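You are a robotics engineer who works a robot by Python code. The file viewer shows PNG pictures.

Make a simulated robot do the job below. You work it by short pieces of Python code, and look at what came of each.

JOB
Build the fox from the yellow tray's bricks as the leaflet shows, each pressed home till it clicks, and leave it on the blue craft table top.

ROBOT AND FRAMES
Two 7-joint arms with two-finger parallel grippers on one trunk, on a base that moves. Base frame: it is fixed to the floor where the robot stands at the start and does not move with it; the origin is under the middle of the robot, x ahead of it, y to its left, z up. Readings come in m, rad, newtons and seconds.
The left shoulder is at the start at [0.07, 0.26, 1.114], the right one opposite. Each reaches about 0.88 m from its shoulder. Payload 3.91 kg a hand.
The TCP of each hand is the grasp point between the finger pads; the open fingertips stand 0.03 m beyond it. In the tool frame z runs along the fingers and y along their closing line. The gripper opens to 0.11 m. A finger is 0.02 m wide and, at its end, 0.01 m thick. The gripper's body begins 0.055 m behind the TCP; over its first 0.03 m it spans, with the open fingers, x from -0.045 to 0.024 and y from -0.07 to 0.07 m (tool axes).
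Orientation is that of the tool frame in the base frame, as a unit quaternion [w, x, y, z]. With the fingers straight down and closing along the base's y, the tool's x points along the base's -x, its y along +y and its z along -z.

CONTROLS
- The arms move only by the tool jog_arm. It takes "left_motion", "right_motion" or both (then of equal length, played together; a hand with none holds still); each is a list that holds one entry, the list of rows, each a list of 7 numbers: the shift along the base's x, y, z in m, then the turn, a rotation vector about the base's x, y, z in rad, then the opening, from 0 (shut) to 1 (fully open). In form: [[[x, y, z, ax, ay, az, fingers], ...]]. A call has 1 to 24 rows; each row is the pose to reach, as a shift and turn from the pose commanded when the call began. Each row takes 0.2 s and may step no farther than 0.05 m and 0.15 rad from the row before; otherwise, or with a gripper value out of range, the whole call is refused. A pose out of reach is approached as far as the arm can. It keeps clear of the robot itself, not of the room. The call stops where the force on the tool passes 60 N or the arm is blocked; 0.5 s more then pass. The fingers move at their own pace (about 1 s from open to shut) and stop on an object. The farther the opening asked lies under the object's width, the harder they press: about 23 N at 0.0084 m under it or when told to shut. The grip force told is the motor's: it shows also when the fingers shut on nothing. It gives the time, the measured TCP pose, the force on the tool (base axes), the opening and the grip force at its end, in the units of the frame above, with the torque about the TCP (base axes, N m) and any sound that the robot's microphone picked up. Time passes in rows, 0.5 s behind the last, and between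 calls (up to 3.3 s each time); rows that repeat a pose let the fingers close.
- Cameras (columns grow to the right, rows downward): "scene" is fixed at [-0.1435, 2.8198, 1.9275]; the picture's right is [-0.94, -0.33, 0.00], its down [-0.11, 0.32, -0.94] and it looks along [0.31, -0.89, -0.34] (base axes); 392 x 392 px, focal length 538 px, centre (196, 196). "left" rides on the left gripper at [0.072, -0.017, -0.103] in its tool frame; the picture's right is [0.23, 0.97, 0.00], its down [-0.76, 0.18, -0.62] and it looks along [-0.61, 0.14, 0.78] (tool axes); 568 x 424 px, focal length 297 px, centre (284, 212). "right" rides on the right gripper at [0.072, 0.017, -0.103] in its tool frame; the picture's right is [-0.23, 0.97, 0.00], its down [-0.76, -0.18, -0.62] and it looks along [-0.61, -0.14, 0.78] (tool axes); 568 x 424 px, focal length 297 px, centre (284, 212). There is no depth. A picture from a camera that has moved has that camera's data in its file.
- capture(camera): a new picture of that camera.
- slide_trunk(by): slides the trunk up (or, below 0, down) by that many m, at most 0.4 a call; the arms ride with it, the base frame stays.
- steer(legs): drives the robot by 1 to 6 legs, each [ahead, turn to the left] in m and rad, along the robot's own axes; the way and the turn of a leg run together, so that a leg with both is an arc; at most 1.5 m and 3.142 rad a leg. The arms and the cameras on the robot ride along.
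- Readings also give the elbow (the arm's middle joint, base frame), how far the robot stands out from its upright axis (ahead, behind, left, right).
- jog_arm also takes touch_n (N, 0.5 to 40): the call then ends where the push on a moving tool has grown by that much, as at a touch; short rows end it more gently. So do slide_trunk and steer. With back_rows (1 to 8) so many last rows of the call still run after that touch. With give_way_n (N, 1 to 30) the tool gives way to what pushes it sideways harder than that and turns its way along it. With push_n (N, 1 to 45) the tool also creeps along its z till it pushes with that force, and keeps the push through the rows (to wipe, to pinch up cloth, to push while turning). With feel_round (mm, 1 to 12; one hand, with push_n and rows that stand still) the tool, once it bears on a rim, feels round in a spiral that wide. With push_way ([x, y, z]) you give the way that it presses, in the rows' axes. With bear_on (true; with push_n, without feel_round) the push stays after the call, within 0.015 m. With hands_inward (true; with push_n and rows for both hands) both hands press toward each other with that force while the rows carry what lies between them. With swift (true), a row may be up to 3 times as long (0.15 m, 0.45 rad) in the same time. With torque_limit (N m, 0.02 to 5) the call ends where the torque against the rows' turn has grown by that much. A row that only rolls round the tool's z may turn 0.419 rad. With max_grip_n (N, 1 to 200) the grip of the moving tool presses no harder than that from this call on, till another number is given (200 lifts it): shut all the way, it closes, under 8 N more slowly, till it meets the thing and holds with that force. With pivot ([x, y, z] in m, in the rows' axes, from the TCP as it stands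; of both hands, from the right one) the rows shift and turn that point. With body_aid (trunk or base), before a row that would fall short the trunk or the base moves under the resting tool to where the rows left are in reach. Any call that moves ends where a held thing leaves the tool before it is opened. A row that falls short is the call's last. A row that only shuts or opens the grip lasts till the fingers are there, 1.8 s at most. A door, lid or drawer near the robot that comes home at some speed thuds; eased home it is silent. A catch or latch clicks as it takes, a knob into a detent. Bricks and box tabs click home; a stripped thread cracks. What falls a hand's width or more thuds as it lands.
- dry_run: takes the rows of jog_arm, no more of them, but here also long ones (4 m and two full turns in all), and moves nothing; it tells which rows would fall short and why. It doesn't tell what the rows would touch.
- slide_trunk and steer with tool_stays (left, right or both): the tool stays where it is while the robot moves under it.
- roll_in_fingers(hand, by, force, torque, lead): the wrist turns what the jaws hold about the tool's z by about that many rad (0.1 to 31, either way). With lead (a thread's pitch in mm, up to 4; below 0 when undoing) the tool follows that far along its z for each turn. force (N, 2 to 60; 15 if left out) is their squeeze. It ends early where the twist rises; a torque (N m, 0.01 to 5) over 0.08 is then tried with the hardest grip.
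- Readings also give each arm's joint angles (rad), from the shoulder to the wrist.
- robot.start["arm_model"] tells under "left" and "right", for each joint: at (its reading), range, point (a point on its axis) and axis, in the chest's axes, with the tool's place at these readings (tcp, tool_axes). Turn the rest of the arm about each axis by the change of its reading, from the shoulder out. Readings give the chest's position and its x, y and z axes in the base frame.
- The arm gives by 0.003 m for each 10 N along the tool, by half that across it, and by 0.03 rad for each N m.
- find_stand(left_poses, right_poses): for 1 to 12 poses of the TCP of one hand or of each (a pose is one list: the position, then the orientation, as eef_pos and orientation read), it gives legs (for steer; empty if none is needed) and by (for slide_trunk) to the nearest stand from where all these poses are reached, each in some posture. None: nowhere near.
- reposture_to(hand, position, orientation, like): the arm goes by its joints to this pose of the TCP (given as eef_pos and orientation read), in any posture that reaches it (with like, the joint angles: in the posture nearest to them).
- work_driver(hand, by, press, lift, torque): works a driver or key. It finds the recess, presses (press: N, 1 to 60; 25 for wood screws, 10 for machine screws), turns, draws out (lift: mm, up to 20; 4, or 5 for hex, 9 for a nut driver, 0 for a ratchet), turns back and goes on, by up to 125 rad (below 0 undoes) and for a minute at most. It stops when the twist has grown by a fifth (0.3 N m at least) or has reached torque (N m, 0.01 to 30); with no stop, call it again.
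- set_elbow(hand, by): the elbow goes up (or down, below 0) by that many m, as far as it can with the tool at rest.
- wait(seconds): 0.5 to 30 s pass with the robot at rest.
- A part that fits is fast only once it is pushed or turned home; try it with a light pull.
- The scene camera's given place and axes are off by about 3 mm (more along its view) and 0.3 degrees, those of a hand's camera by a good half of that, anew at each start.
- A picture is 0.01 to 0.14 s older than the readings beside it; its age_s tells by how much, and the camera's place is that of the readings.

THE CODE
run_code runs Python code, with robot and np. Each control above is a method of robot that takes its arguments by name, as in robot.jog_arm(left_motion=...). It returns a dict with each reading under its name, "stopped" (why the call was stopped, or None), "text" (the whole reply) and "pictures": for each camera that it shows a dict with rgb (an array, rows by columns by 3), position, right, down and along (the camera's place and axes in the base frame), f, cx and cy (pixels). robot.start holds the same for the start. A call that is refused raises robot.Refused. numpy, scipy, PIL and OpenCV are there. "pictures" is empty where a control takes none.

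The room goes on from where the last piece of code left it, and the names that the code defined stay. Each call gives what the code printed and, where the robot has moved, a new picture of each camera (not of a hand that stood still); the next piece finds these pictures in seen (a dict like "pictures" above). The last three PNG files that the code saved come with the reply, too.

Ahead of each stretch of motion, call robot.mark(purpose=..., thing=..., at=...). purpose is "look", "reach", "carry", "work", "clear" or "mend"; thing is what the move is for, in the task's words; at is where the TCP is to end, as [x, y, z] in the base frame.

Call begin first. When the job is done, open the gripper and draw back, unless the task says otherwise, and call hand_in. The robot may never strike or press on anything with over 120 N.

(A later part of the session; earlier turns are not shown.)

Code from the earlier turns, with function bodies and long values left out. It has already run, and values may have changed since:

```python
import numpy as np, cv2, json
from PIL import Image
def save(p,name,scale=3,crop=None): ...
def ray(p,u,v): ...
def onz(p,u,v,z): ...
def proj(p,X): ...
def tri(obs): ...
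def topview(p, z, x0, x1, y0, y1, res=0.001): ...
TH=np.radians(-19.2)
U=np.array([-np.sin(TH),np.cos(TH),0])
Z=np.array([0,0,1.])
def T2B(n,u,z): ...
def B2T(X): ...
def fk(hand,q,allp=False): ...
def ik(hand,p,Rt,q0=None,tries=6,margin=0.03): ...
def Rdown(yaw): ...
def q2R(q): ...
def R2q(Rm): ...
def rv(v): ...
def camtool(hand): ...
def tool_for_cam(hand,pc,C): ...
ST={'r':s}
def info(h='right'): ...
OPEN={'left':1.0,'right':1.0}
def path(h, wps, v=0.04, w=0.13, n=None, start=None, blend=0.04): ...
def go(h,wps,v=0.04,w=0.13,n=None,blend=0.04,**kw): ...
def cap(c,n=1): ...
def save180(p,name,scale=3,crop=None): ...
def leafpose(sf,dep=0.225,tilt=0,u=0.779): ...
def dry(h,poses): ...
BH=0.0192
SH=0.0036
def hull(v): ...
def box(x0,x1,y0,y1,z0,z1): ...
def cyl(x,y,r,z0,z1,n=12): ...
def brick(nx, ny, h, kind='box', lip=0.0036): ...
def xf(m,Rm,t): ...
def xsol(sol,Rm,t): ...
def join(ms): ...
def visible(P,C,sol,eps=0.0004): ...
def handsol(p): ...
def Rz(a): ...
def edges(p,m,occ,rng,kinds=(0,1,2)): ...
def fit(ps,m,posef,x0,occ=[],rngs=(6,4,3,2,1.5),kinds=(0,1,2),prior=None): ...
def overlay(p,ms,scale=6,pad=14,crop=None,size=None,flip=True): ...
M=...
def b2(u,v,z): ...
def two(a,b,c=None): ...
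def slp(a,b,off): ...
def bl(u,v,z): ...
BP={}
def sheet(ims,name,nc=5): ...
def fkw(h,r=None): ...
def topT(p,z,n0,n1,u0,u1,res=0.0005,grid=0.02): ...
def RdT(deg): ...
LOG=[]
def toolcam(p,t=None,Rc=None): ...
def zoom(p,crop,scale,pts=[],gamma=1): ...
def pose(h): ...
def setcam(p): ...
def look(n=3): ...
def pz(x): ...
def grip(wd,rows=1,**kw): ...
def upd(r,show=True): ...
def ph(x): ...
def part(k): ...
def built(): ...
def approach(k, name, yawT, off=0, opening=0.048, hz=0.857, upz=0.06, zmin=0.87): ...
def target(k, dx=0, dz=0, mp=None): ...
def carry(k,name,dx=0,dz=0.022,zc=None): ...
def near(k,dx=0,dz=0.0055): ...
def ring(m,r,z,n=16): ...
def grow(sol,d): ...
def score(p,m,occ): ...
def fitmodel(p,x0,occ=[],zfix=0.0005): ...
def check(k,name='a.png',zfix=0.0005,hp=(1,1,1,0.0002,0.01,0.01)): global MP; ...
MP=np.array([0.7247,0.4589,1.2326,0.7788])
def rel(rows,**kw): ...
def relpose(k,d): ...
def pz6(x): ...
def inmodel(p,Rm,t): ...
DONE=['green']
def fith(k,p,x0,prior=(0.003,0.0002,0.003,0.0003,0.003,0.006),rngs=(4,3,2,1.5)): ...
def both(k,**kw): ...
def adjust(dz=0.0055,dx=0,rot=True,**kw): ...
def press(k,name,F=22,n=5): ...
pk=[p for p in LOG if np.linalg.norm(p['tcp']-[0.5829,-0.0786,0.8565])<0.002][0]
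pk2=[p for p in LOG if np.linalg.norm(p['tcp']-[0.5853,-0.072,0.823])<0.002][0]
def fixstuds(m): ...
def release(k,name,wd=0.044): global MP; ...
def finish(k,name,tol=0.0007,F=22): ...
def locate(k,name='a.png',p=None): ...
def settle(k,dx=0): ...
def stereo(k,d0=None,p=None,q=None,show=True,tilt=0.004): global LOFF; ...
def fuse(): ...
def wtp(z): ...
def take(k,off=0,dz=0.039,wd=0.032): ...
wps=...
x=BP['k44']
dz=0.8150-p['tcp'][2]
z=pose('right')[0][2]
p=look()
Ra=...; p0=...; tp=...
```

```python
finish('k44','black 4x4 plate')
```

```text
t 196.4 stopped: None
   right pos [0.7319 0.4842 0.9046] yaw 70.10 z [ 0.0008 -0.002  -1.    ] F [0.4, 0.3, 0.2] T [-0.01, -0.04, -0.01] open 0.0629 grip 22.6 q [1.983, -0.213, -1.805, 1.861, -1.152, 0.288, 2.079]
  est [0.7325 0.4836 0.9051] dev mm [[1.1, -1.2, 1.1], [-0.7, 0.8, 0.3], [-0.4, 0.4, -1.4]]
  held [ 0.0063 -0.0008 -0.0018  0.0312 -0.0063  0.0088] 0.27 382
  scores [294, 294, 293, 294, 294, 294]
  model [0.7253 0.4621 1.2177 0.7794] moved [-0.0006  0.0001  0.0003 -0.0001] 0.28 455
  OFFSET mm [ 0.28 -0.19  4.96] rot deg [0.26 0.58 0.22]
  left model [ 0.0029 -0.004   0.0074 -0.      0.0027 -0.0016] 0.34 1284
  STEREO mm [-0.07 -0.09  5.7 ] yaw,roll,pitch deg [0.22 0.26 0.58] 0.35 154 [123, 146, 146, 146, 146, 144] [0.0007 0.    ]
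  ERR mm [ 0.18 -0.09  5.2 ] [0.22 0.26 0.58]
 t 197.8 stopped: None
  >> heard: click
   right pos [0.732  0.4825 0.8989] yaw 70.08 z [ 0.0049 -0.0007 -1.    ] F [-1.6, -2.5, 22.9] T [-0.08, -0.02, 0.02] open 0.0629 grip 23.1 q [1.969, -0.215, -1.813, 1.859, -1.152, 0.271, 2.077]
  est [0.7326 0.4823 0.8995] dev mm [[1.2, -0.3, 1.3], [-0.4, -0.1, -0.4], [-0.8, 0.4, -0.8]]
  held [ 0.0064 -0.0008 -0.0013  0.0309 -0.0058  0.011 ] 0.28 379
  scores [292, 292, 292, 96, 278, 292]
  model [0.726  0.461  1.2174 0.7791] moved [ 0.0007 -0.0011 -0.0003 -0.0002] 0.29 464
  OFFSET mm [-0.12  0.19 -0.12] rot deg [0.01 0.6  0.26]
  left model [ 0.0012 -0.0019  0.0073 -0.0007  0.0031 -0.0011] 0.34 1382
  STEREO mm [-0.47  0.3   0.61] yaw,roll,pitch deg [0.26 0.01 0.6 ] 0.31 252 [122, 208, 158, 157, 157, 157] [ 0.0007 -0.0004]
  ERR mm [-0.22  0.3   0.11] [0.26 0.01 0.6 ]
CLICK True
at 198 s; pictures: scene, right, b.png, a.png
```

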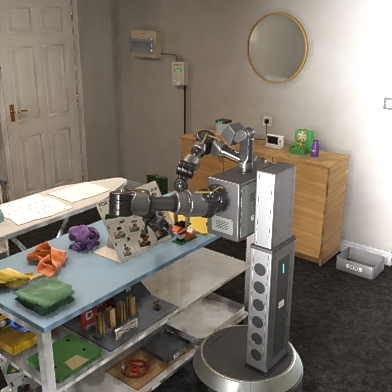

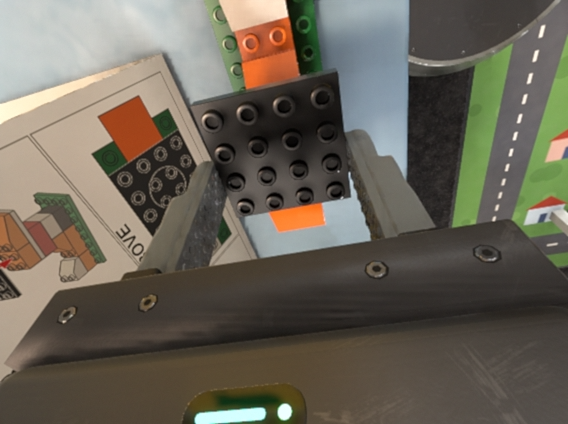

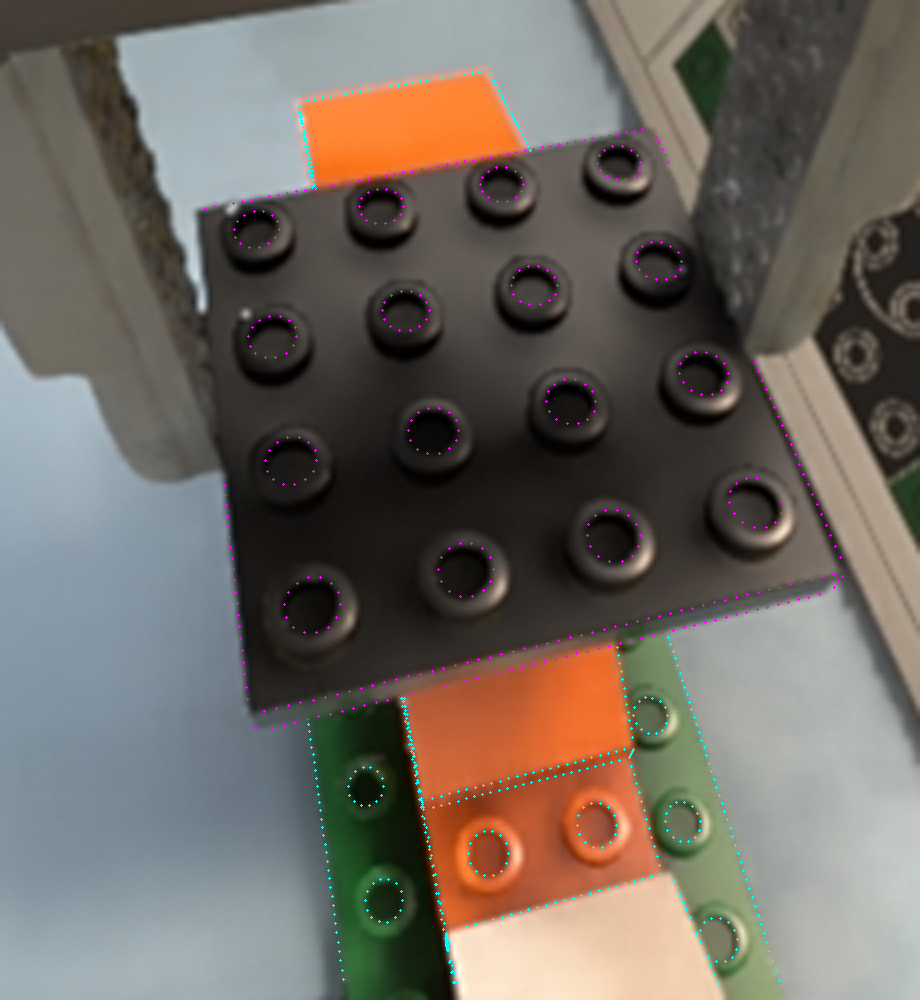

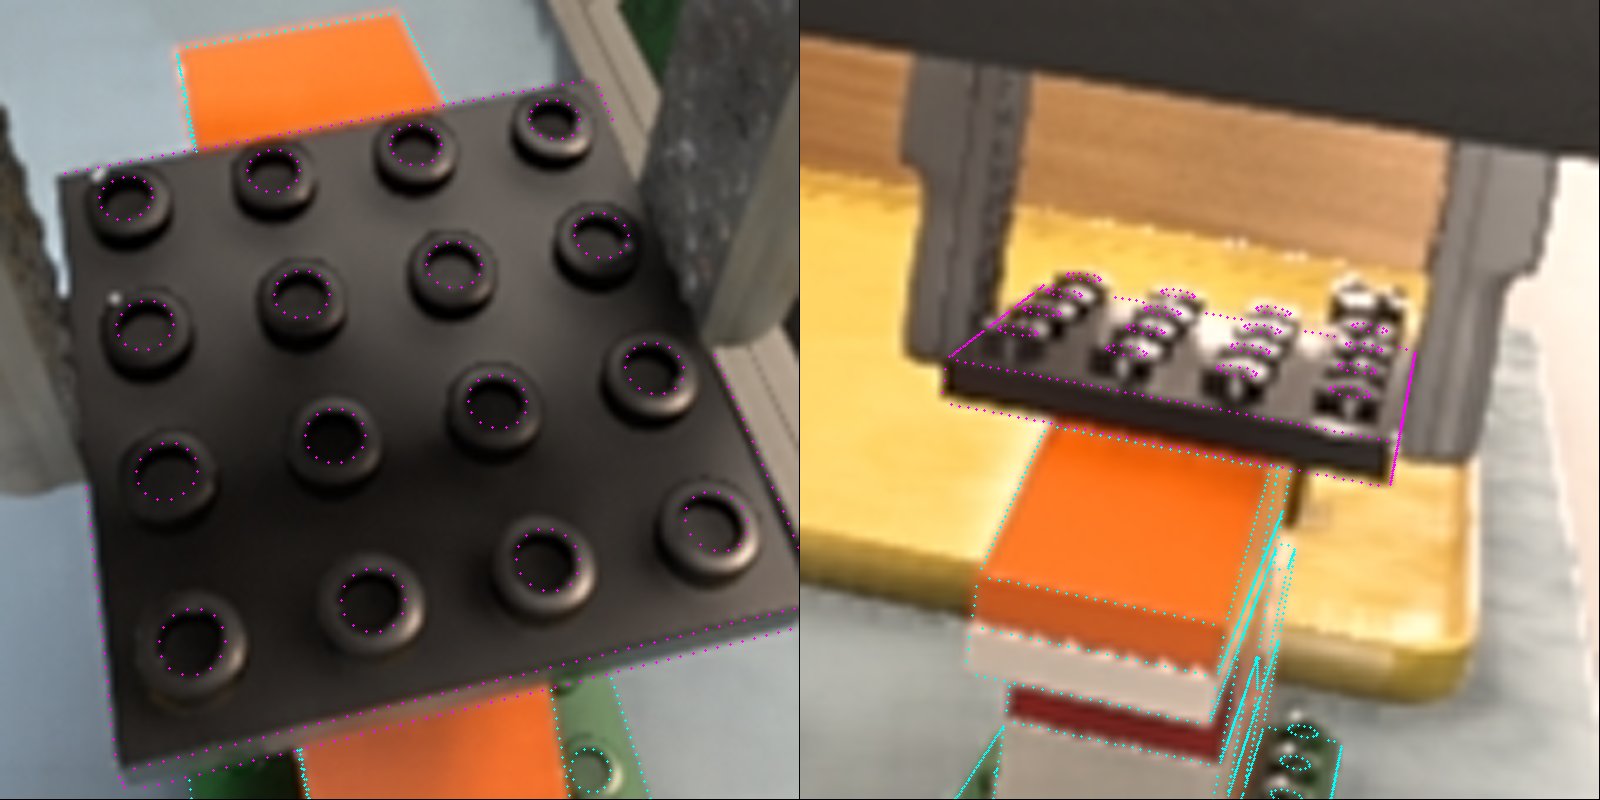

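```python
locate('kr','b.png',p=pk);x=BP['kr'];print(np.degrees(x[2]-TH))
release('k44','black 4x4 plate',wd=0.076);p0,Ra=pose('right')
if dry('right',[(p0+0.04*Z,Ra),([x[0],x[1],0.857],RdT(95)),([x[0],x[1],0.82],RdT(95))]):
    approach('kr','black round brick',95,upz=0.04,zmin=0.885,opening=0.046)
```

```text
brick [ 0.5569  0.0156 -0.2068  0.7824] moved [ 0.0003  0.0032  0.0328 -0.0003] 0.43 111 44 [0.073  0.1214 0.    ]
7.35286912526925
 t 198.6 stopped: None
   right pos [0.7307 0.4826 0.9019] yaw 70.09 z [ 0.0052 -0.0007 -1.    ] F [-0.9, 0.7, -0.7] T [-0.01, 0.0, -0.02] open 0.076 grip 0.0 q [1.974, -0.213, -1.805, 1.869, -1.155, 0.272, 2.086]
  est [0.7312 0.4828 0.9022] dev mm [[0.9, 0.4, 0.7], [-0.4, 0.1, -0.3], [-0.6, -0.5, -0.4]]
  scores [529, 529, 529, 529, 529, 350]
  model [0.7259 0.4614 1.2197 0.7795] moved [-0.0001  0.0004  0.0023  0.0004] 0.31 931
every row is in reach
 t 202.7 stopped: None
   right pos [0.5583 0.0154 0.8552] yaw 77.85 z [-0.0031  0.0025 -1.    ] F [0.1, -1.0, 0.0] T [-0.01, 0.0, -0.01] open 0.0457 grip 0.0 q [2.032, 1.196, -2.143, 2.264, -1.358, 0.035, 0.881]
  est [0.5582 0.0148 0.8557] dev mm [[-0.2, -1.2, 1.1], [0.6, 1.8, -0.7], [-0.4, -0.6, -0.3]]
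  brick [0.5561 0.0158 1.3724 0.7825] moved [-0.0008  0.0002  0.0084 -0.0002] 0.37 97 50 [0.0722 0.1213 0.    ]
at 203 s; pictures: scene, right, b.png, a.png
```

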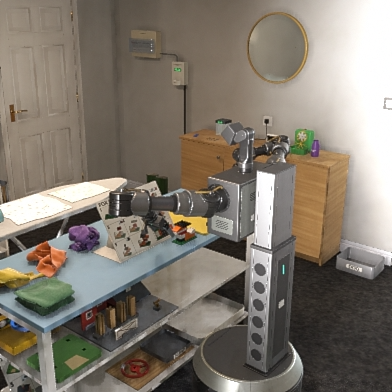

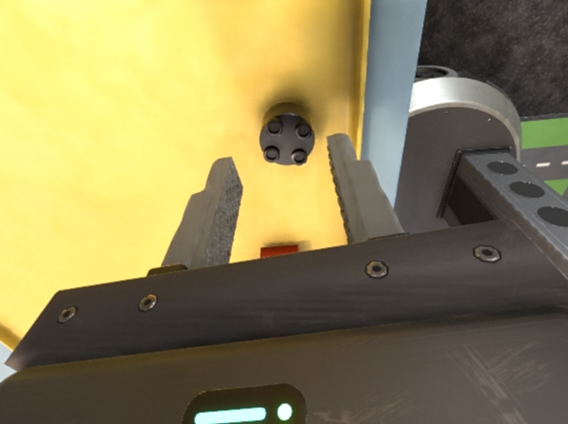

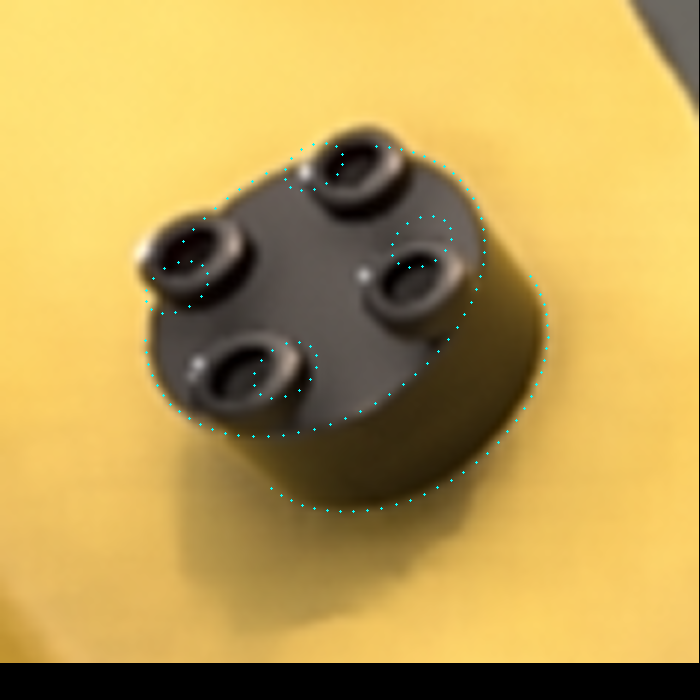

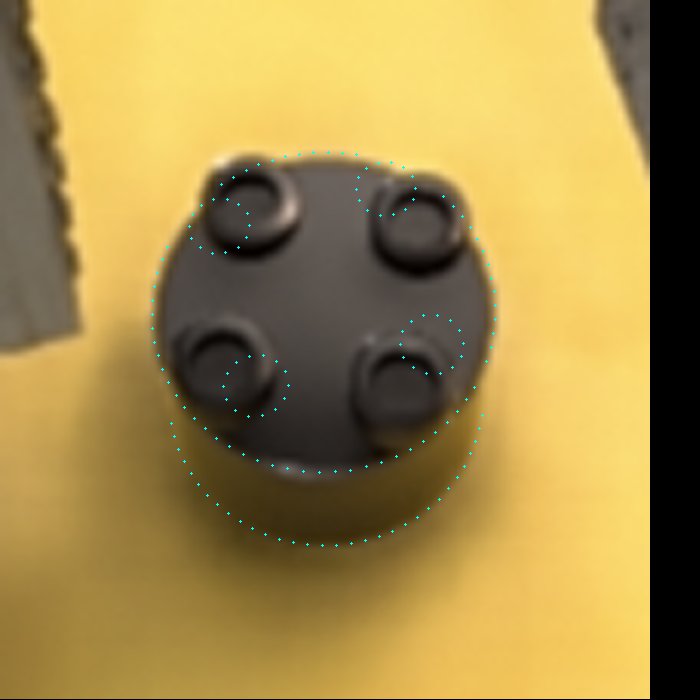

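```python
GAP=0.00035;m=fixstuds(brick(2,2,BH,'round'));GAP=0.0001
P_,T_=ring(m,0.00465,0.0002,18)
m.update(P=np.vstack([m['P'],P_]),T=np.vstack([m['T'],T_]),K=np.r_[m['K'],np.ones(len(P_),int)]);m['sol']=[m['sol'][0]]+[cyl(a,b,0.0046,BH,BH+SH) for a,b,c in m['studs']];M['kr']=m
ims=[]
for p in (pk,pk2,LOG[-1]):
    res=[]
    for dy in np.radians([-28,-24,-20,-16,-12]):
      for o in ([0,0],[.001,0],[0,.001],[-.001,0],[0,-.001]):
        x,e,n=fit([p],m,pz,BP['kr']+[o[0],o[1],dy,0],rngs=(3,2,1.5),prior=[1,1,0.1,0.0005]);res.append((score(p,xf(m,*pz(x)),[]),x,e,n))
    sc,x,e,n=max(res,key=lambda r:r[0]);print(x,np.degrees(x[2]-TH),sc,e,n);ims.append(overlay(p,[xf(m,*pz(x))],size=550))
sheet(ims,'a.png',3)
```

```text
[0.5568 0.0156 1.0153 0.7824] 77.37296855090362 86.08618507574181 0.2692750536063913 168
[0.5566 0.0162 1.0101 0.7828] 77.07250444908965 77.57398568362999 0.32221695148137974 157
[0.556  0.0156 1.0067 0.7825] 76.88073709989057 77.46609769793375 0.26302261137457034 140
at 203 s; pictures: a.png
```

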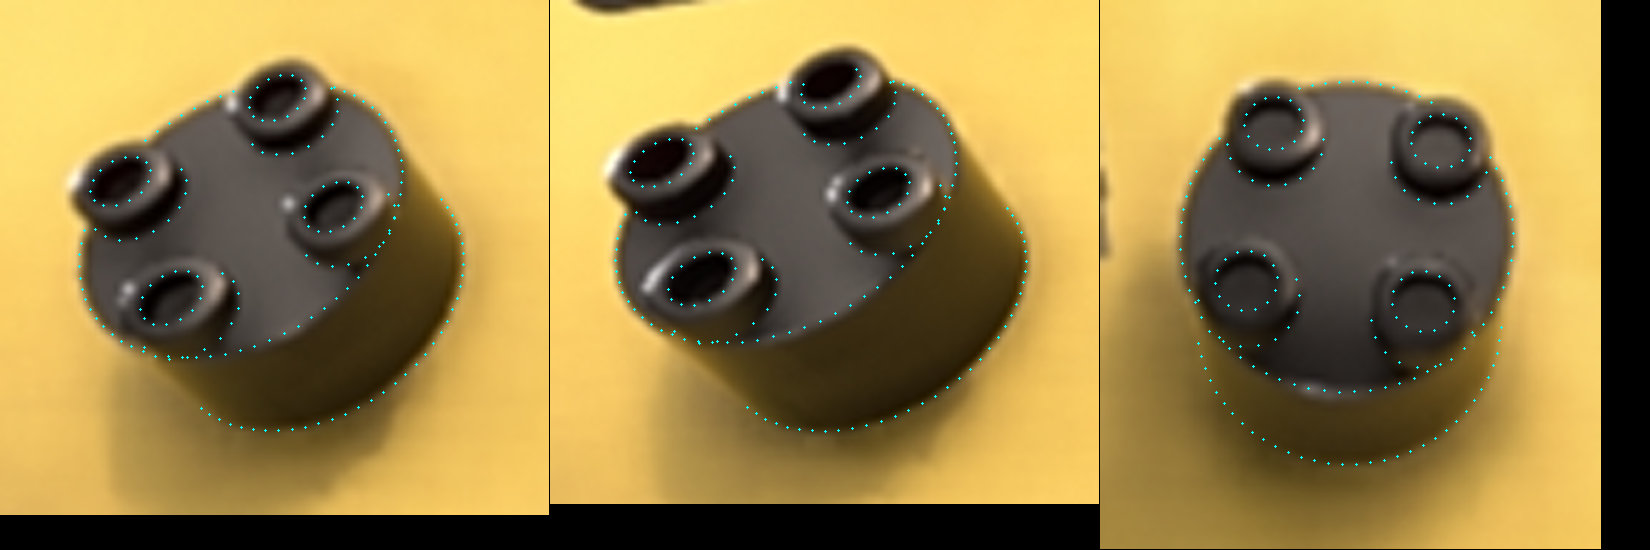

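```python
BP['kr']=np.array([0.556,0.0156,1.010,0.7825]);ST['dy']=0
HP=(0.001,0.0002,0.02,0.0002,0.003,0.005);check.__defaults__=('a.png',0.0005,HP)
if take('kr',dz=0.041):
    ST['xh']=fith('kr',LOG[-1],ST['xh'],prior=(0.002,0.0003,0.05,0.0002,0.003,0.005),rngs=(3,2,1.5))
    Image.fromarray(overlay(toolcam(LOG[-1]),[xf(M['kr'],*ph(ST['xh']))],size=600)).save('c.png')
    carry('kr','black round brick',dz=0.014,zc=0.958)
```

```text
t 204.1 stopped: None
   right pos [0.5551 0.0172 0.8228] yaw 58.09 z [-0.0035 -0.001  -1.    ] F [0.7, -1.1, -0.3] T [-0.04, 0.0, 0.01] open 0.0457 grip 0.1 q [1.925, 1.192, -2.145, 2.248, -1.302, -0.056, 1.213]
 t 204.9 stopped: None
   right pos [0.5556 0.0169 0.8221] yaw 58.04 z [-0.0042 -0.0004 -1.    ] F [0.5, -0.9, 0.0] T [0.01, 0.01, 0.02] open 0.0303 grip 22.9 q [1.923, 1.194, -2.145, 2.246, -1.3, -0.056, 1.211]
  est [0.5559 0.0168 0.8226] dev mm [[0.7, -0.1, 0.8], [0.3, 0.7, -0.8], [-0.9, -0.6, -0.1]]
  held [ 0.0009 -0.0008 -0.      0.0402 -0.0004  0.0019] 0.31 125
  gripped True
  held [ 0.0009 -0.0008  0.0008  0.0402 -0.0005  0.0031] 0.3 123
 t 209.1 stopped: None
   right pos [0.7308 0.4769 0.9314] yaw 69.91 z [ 0.0029 -0.0008 -1.    ] F [0.5, 0.3, 0.4] T [-0.02, -0.01, -0.01] open 0.0303 grip 23.3 q [2.053, -0.185, -1.787, 1.887, -1.134, 0.346, 2.093]
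  est [0.7309 0.477  0.9318] dev mm [[0.3, 0.1, 0.7], [0.6, 0.3, -0.8], [-0.9, -0.4, 0.1]]
  held [ 0.0009 -0.0008  0.0013  0.0402 -0.0006  0.0041] 0.33 111
  scores [416, 416, 416, 416, 416, 416]
  model [0.726  0.4614 1.2228 0.7791] moved [ 0.0001 -0.      0.0032 -0.0004] 0.27 671
  OFFSET mm [-0.59 -0.25 16.49] rot deg [-0.13  0.23 -0.12]
at 209 s; pictures: scene, right, c.png, a.png
```

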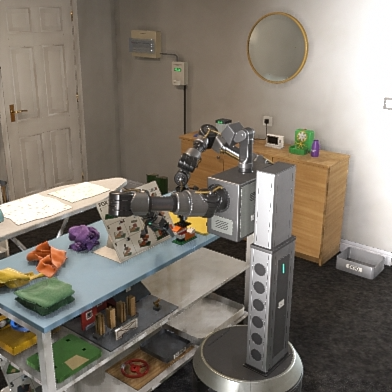

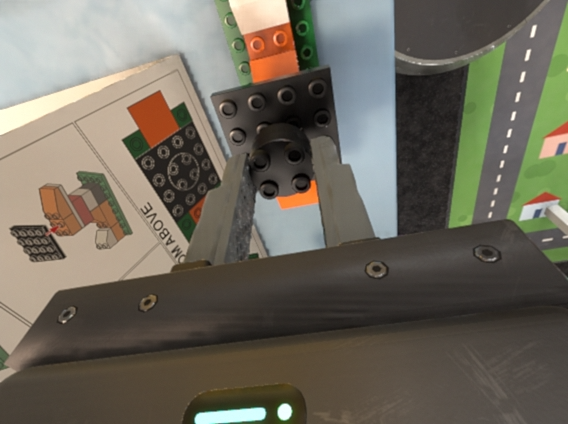

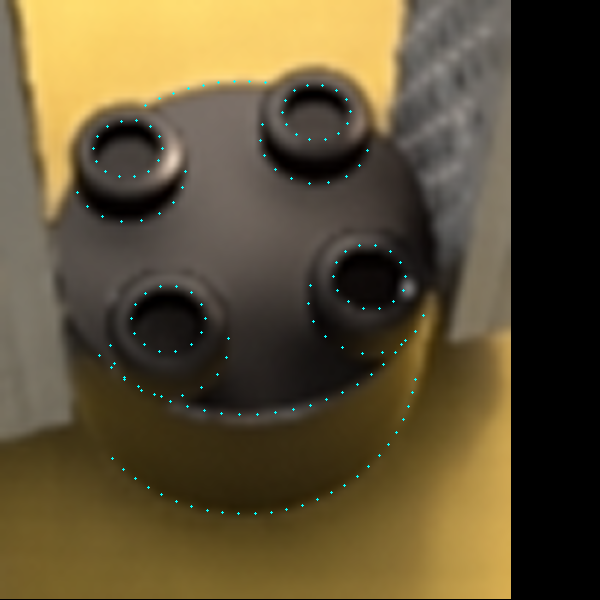

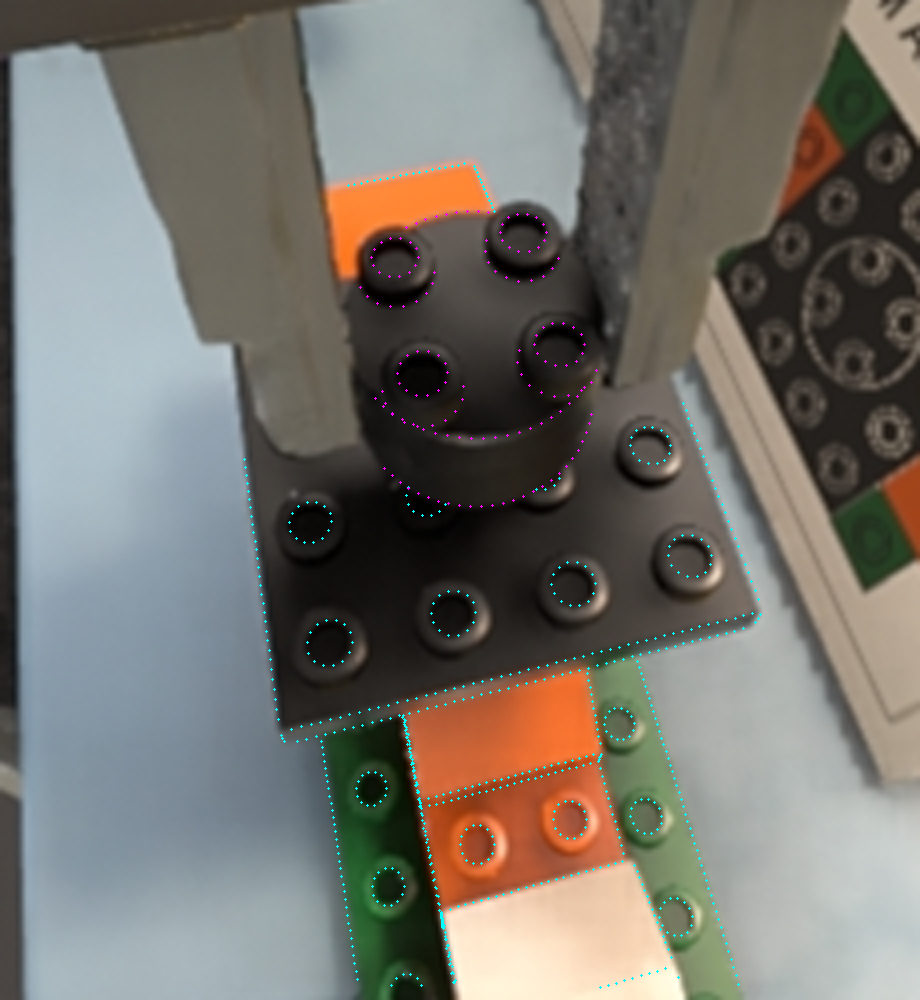

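```python
ST['e']=np.r_[ST['off'],0,0,0];ST['e'][0]=-0.001;ST['e'][1]=-0.0003
adjust(0.0058,rot=False)
_hs=handsol
def handsol(p):
    sol=_hs(p)
    if sol and 'r' not in p: sol[0]=sol[0]+[0,0,0,0.002]
    return sol
both('kr')
```

```text
t 210.1 stopped: None
   right pos [0.7301 0.4778 0.9194] yaw 69.91 z [ 0.0021 -0.     -1.    ] F [0.4, 0.8, -0.6] T [-0.01, 0.01, 0.04] open 0.0303 grip 22.8 q [2.028, -0.194, -1.801, 1.887, -1.131, 0.319, 2.096]
  est [0.7302 0.4777 0.9198] dev mm [[0.2, -0.1, 0.8], [0.4, 0.3, -0.9], [-0.6, -0.2, 0.1]]
  held [ 0.0008 -0.0008  0.002   0.0402 -0.0007  0.0049] 0.35 94
  scores [417, 417, 417, 417, 417, 417]
  model [0.726  0.4614 1.2243 0.7789] moved [-0.0001  0.      0.0014 -0.0003] 0.27 674
  OFFSET mm [-0.    0.61  4.71] rot deg [-0.1   0.27 -0.12]
  left model [ 0.0014 -0.002   0.0012 -0.0001  0.0038 -0.0015] 0.34 1511
  STEREO mm [-0.72  0.8   6.07] yaw,roll,pitch deg [-0.12 -0.1   0.27] 0.35 59 [25, 34, 49, 49, 49, 49] [ 0.0014 -0.    ]
  ERR mm [-0.47  0.8   5.57] [-0.12 -0.1   0.27]
at 210 s; pictures: scene, right, b.png, a.png
```

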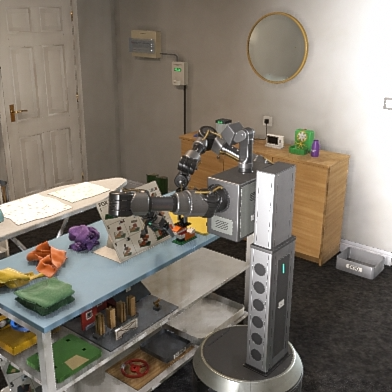

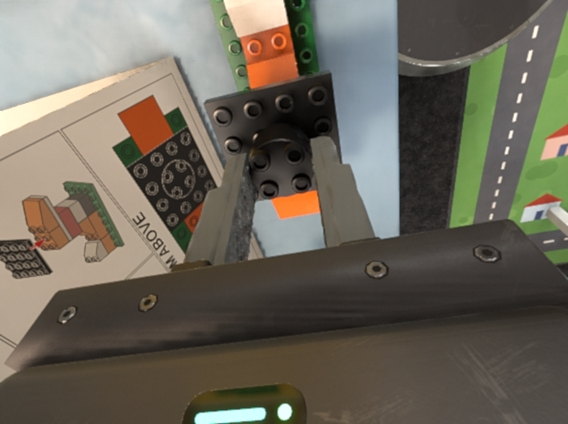

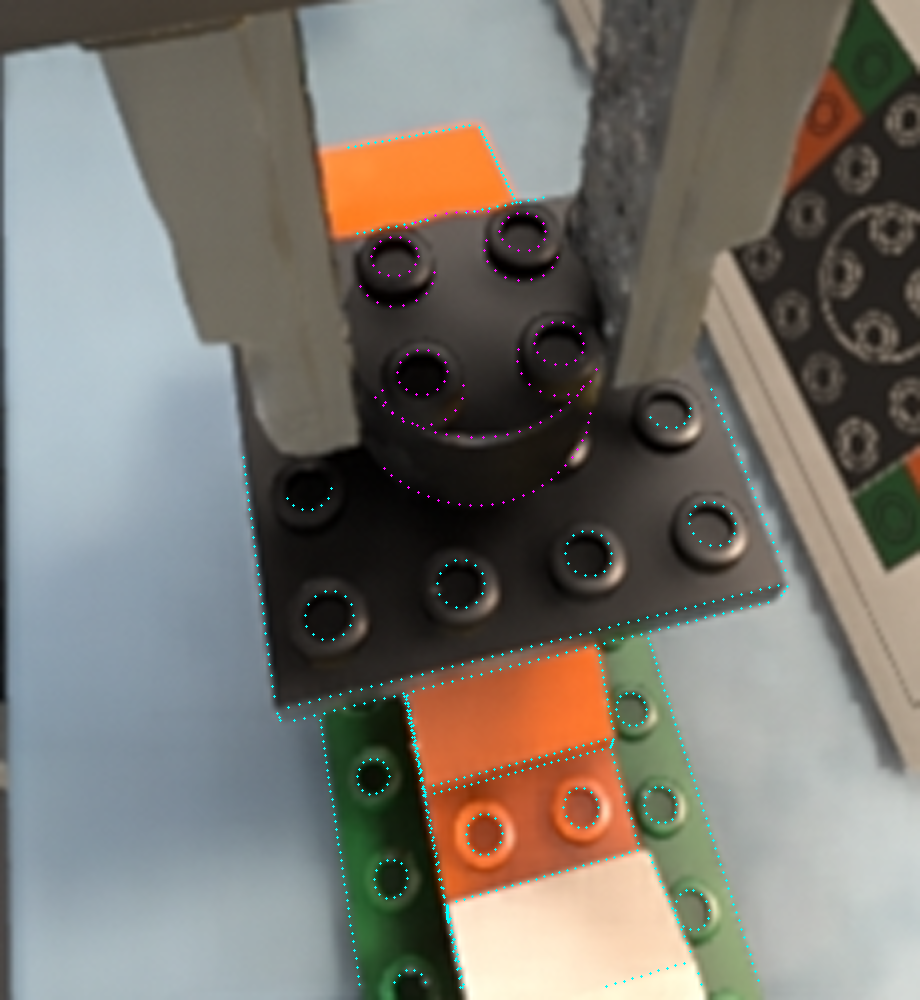

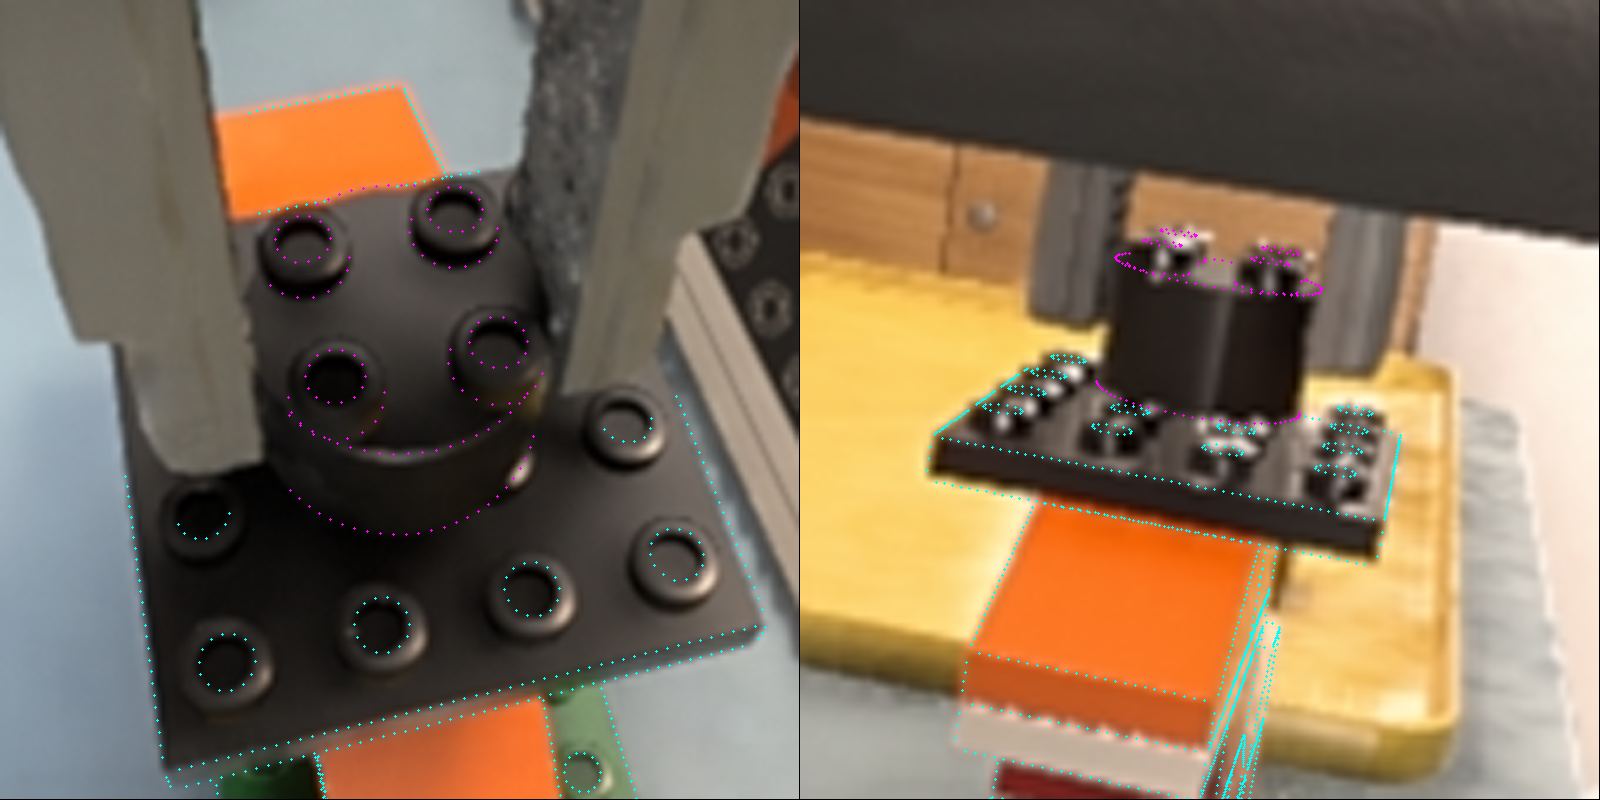

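```python
ST['e'][:2]=[-0.0003,0.0008];adjust(0.0048,rot=False);both('kr')
if np.hypot(*ST['e'][:2])<0.0009:
    ok=press('kr','black round brick',n=6);both('kr');print('CLICK',ok)
```

```text
t 210.7 stopped: None
   right pos [0.7311 0.4773 0.9188] yaw 69.86 z [ 0.003  -0.0011 -1.    ] F [-0.6, -0.2, -1.2] T [0.02, 0.02, 0.05] open 0.0303 grip 23.2 q [2.026, -0.194, -1.805, 1.881, -1.131, 0.318, 2.091]
  est [0.7315 0.4777 0.9195] dev mm [[0.9, 0.8, 1.4], [-0.9, 0.1, -0.7], [0.0, -0.9, -0.7]]
  held [ 0.0012 -0.0008  0.0032  0.0393 -0.0007  0.0056] 0.41 96
  scores [407, 407, 407, 407, 407, 293]
  model [0.7259 0.4617 1.2228 0.7797] moved [-0.      0.0002 -0.0015  0.0008] 0.29 668
  OFFSET mm [-0.22 -0.77  4.58] rot deg [-0.15  0.33 -0.02]
  left model [ 0.0014 -0.0022  0.0017 -0.0009  0.0036 -0.0015] 0.35 1479
  STEREO mm [-0.14 -0.8   4.44] yaw,roll,pitch deg [-0.02 -0.15  0.33] 0.36 57 [48, 48, 48, 48, 31, 23] [-0.0001  0.    ]
  ERR mm [ 0.11 -0.8   3.94] [-0.02 -0.15  0.33]
 t 212.0 stopped: None
  >> heard: click
   right pos [0.7319 0.4774 0.9144] yaw 69.72 z [ 0.0106 -0.003  -0.9999] F [2.2, -1.3, 22.0] T [-0.05, -0.04, 0.03] open 0.0303 grip 23.1 q [2.016, -0.197, -1.812, 1.881, -1.131, 0.3, 2.094]
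  est [0.7319 0.4776 0.9151] dev mm [[-0.0, 0.4, 1.4], [-0.6, 0.0, -0.3], [0.6, -0.4, -1.1]]
  held [ 0.0009 -0.0009  0.0024  0.0398 -0.0009  0.0063] 0.36 97
  scores [418, 418, 418, 174, 415, 417]
  model [0.7272 0.4611 1.2247 0.7797] moved [ 0.0013 -0.0006  0.002  -0.    ] 0.31 704
  OFFSET mm [ 0.19 -0.05 -0.41] rot deg [-0.59  0.31 -0.31]
  left model [-0.     -0.0007  0.0008  0.0001  0.0029 -0.0029] 0.34 1673
  STEREO mm [-0.38  0.12  0.66] yaw,roll,pitch deg [-0.31 -0.59  0.31] 0.38 52 [12, 45, 45, 45, 45, 27] [ 0.0011 -0.0001]
  ERR mm [-0.13  0.12  0.16] [-0.31 -0.59  0.31]
CLICK True
at 212 s; pictures: scene, right, b.png, a.png
```

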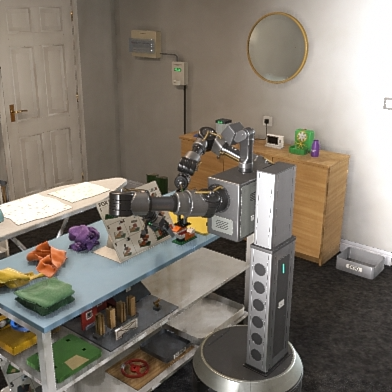

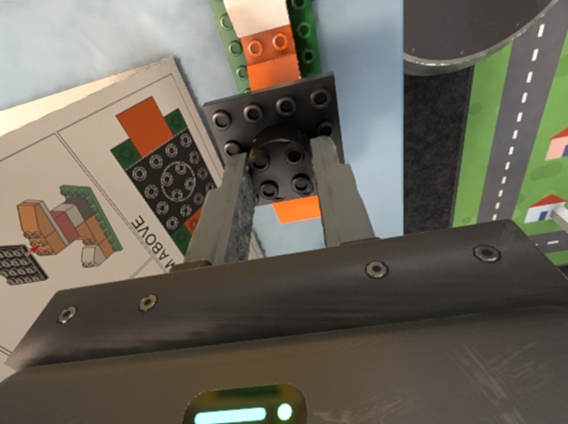

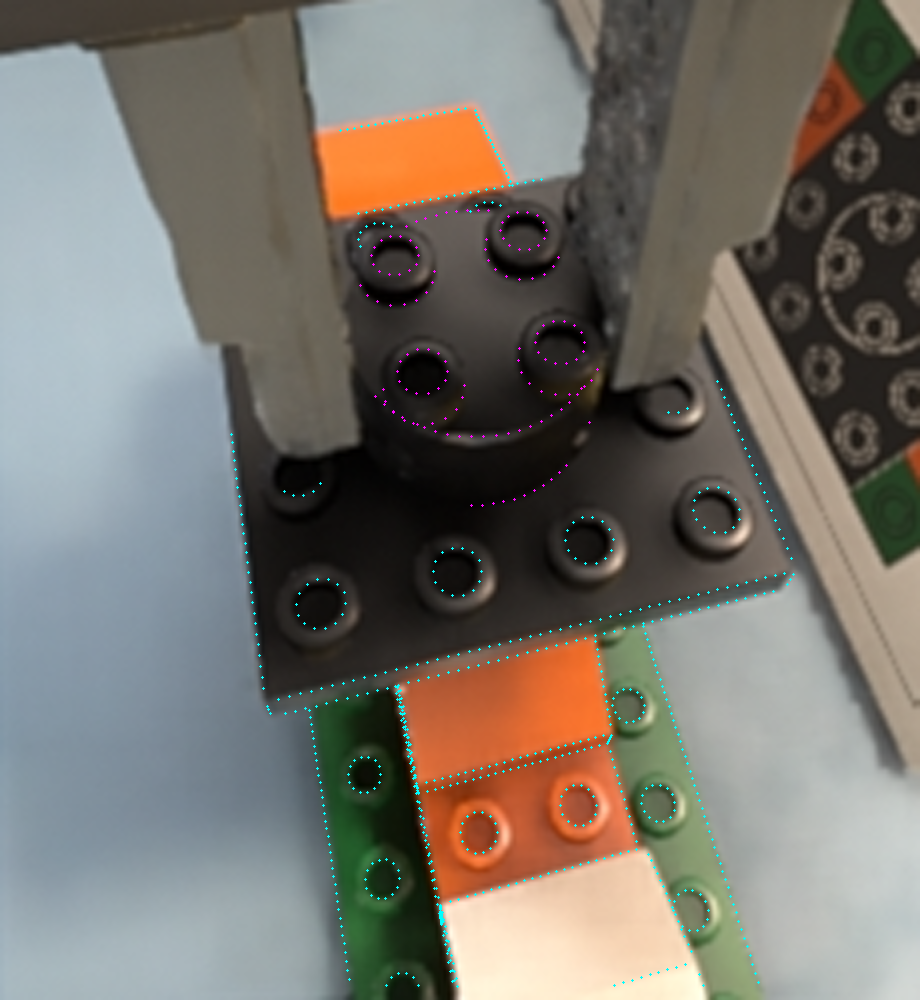

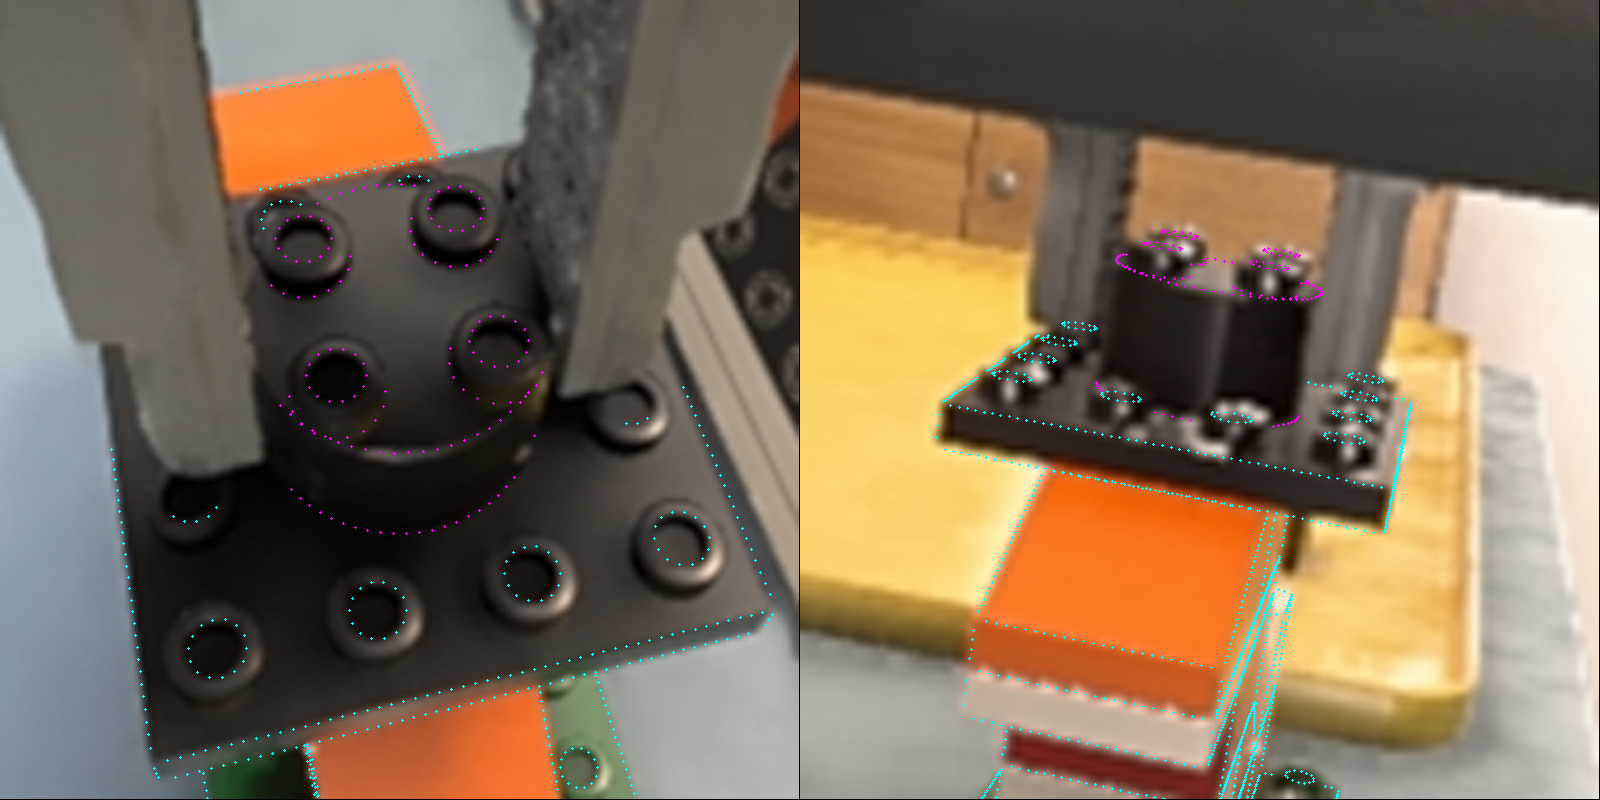

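```python
DONE.append('kr');z0=pose('right')[0][2];MP0=MP.copy()
robot.mark(purpose='work',thing='fox',at=(pose('right')[0]+0.004*Z).tolist())
rel([[0,0,0.006],[0,0,0.010],[0,0,0.012]])
p=look();dz=p['tcp'][2]-z0;print('rose',dz)
x,e,n=fitmodel(p,MP+[0,0,0,dz],zfix=0.003);print(x,x-MP0,e,n)
q=cap('left',4);save180(q,'b.png',6,(190,85,370,250))
Image.fromarray(overlay(p,[xf(built(),*pz(x))],scale=4,crop=(170,0,400,250))).save('a.png')
```

```text
t 213.0 stopped: None
   right pos [0.7294 0.4789 0.9183] yaw 69.91 z [ 0.0023  0.0003 -1.    ] F [0.7, -0.4, -0.5] T [0.01, 0.01, -0.02] open 0.0303 grip 23.0 q [2.021, -0.194, -1.799, 1.887, -1.134, 0.314, 2.096]
  est [0.73   0.4786 0.9187] dev mm [[1.2, -0.7, 0.8], [-0.2, 0.0, -0.6], [-1.0, 0.7, -0.2]]
rose 0.0035751954415175202
  scores [193, 444, 186, 445, 193, 133]
[0.7248 0.4624 1.2223 0.7831] [-0.0025  0.0013 -0.0024  0.0034] 0.29649967554456136 791
at 213 s; pictures: scene, right, b.png, a.png
```

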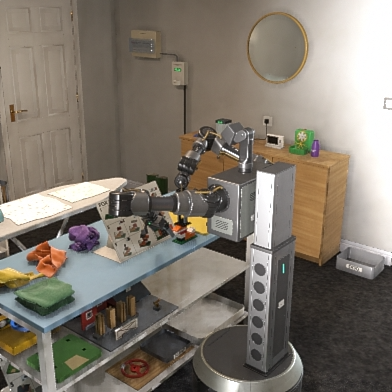

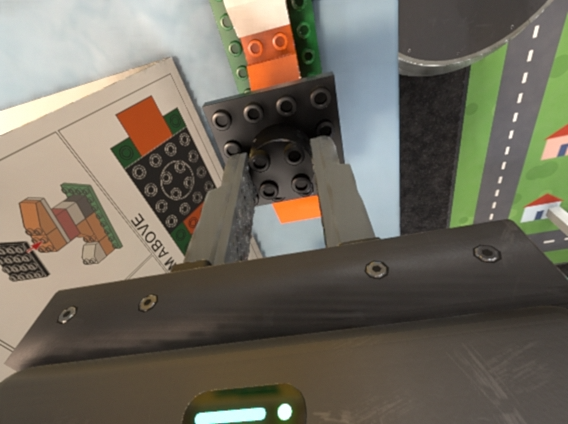

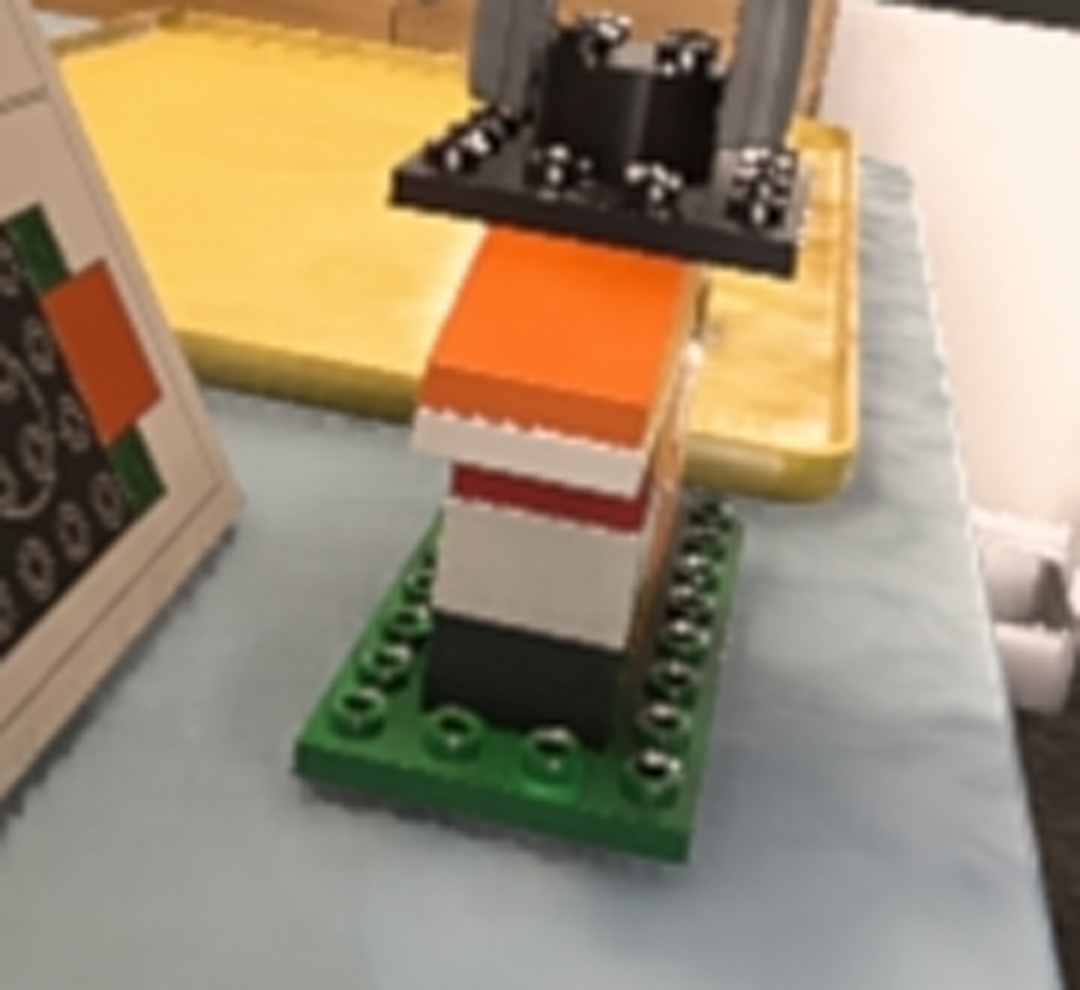

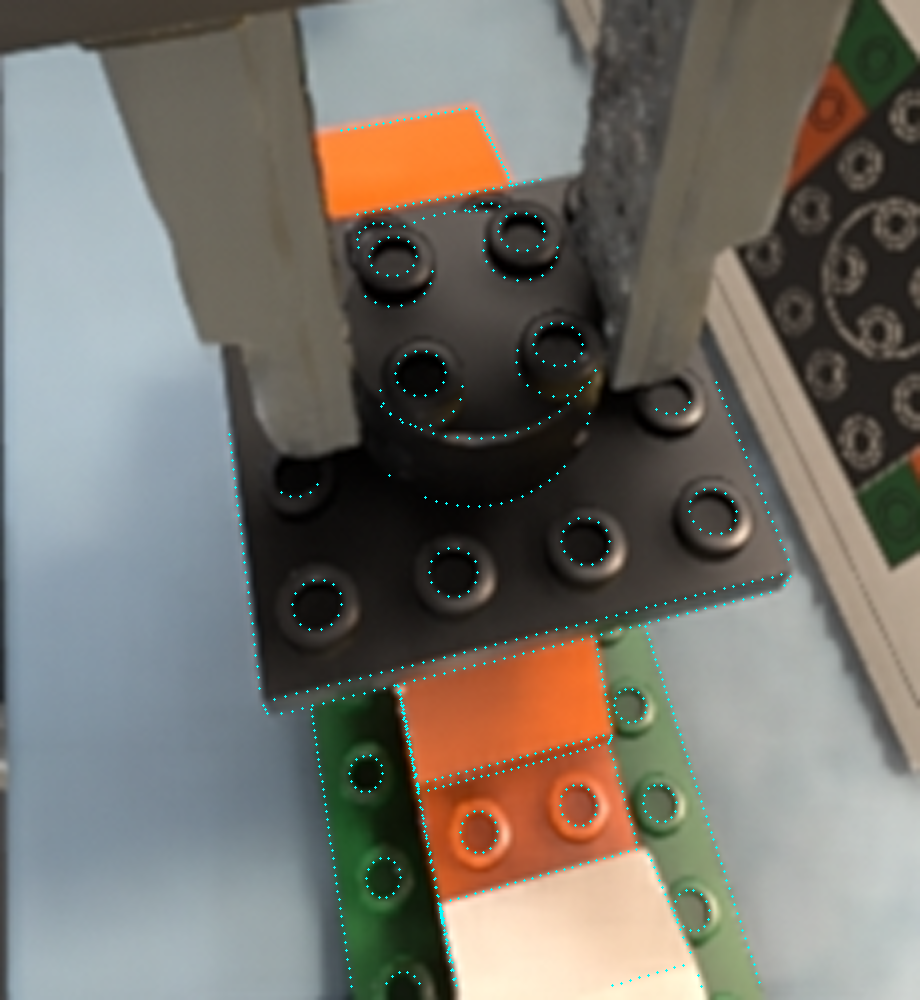

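```python
robot.mark(purpose='carry',thing='fox',at=(pose('right')[0]-0.0036*Z).tolist())
rel([[0,0,-0.002],[0,0,-0.004],[0,0,-0.0055]],touch_n=4)
MP=x.copy();MP[3]=0.7795
release('kr','fox',wd=0.046)
p0,Ra=pose('right');pe=T2B(0.05,0.45,1.0);pl0,Rl0=pose('left');ple=pl0+0.06*U+0.05*Z
if dry('right',[(p0+0.045*Z,Ra),(pe,RdT(60))]) and dry('left',[(ple,Rl0)]):
    robot.mark(purpose='clear',thing='fox',at=pe.tolist())
    a=path('right',[(p0+0.045*Z,None,None),(pe,RdT(60),1.0)],blend=0.025)
    upd(robot.jog_arm(right_motion=[a],left_motion=[path('left',[(ple,None,1.0)],n=len(a))]));OPEN['right']=1.0;info()
    p=look();x,e,n=fitmodel(p,MP,zfix=0.002);print(x,B2T([x[0],x[1],x[3]]),e,n)
    save180(p,'a.png',4,(150,60,500,280));save180(cap('left',3),'b.png',6,(190,85,370,250));save(cap('scene'),'c.png',5,(0,150,260,330))
```

```text
t 214.4 stopped: stopped in row 3 (right hand): the force on the tool changed by as much as was asked; the commanded pose now lies on the row's line, as far along as the tool got
   right pos [0.7314 0.4781 0.9147] yaw 69.84 z [ 0.0043 -0.0012 -1.    ] F [-0.9, -0.5, 1.3] T [0.0, -0.08, 0.01] open 0.0303 grip 22.4 q [2.014, -0.195, -1.806, 1.883, -1.134, 0.305, 2.093]
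 t 215.2 stopped: None
   right pos [0.7312 0.4787 0.914 ] yaw 69.89 z [ 0.003  -0.0003 -1.    ] F [0.4, 0.5, 0.0] T [0.02, 0.01, -0.04] open 0.0465 grip 0.0 q [2.012, -0.197, -1.806, 1.883, -1.134, 0.304, 2.093]
  est [0.7313 0.4785 0.9148] dev mm [[0.1, -0.4, 1.6], [0.8, 0.0, -0.9], [-0.9, 0.4, -0.7]]
  scores [505, 504, 504, 200, 505, 504]
  model [0.7262 0.4619 1.2196 0.7795] moved [ 0.0014 -0.0004 -0.0028 -0.    ] 0.33 927
every row is in reach
every row is in reach
 t 217.3 stopped: None
   right pos [0.6441 0.332  0.9986] yaw 40.79 z [ 0.0033  0.0031 -1.    ] F [-0.5, -0.1, 0.0] T [-0.01, -0.02, 0.01] open 0.1095 grip 0.0 q [2.171, 0.281, -1.649, 2.388, -1.194, 0.443, 2.674]
  est [0.6442 0.332  0.9989] dev mm [[0.2, 0.1, 0.6], [-0.8, -0.4, -0.7], [0.6, 0.3, 0.1]]
  scores [840, 841, 841, 552, 839, 841]
[0.7277 0.4611 1.2258 0.78  ] [0.0879 0.5983 0.78  ] 0.3199866734814237 1434
at 217 s; pictures: scene, right, left, a.png, b.png, c.png
```

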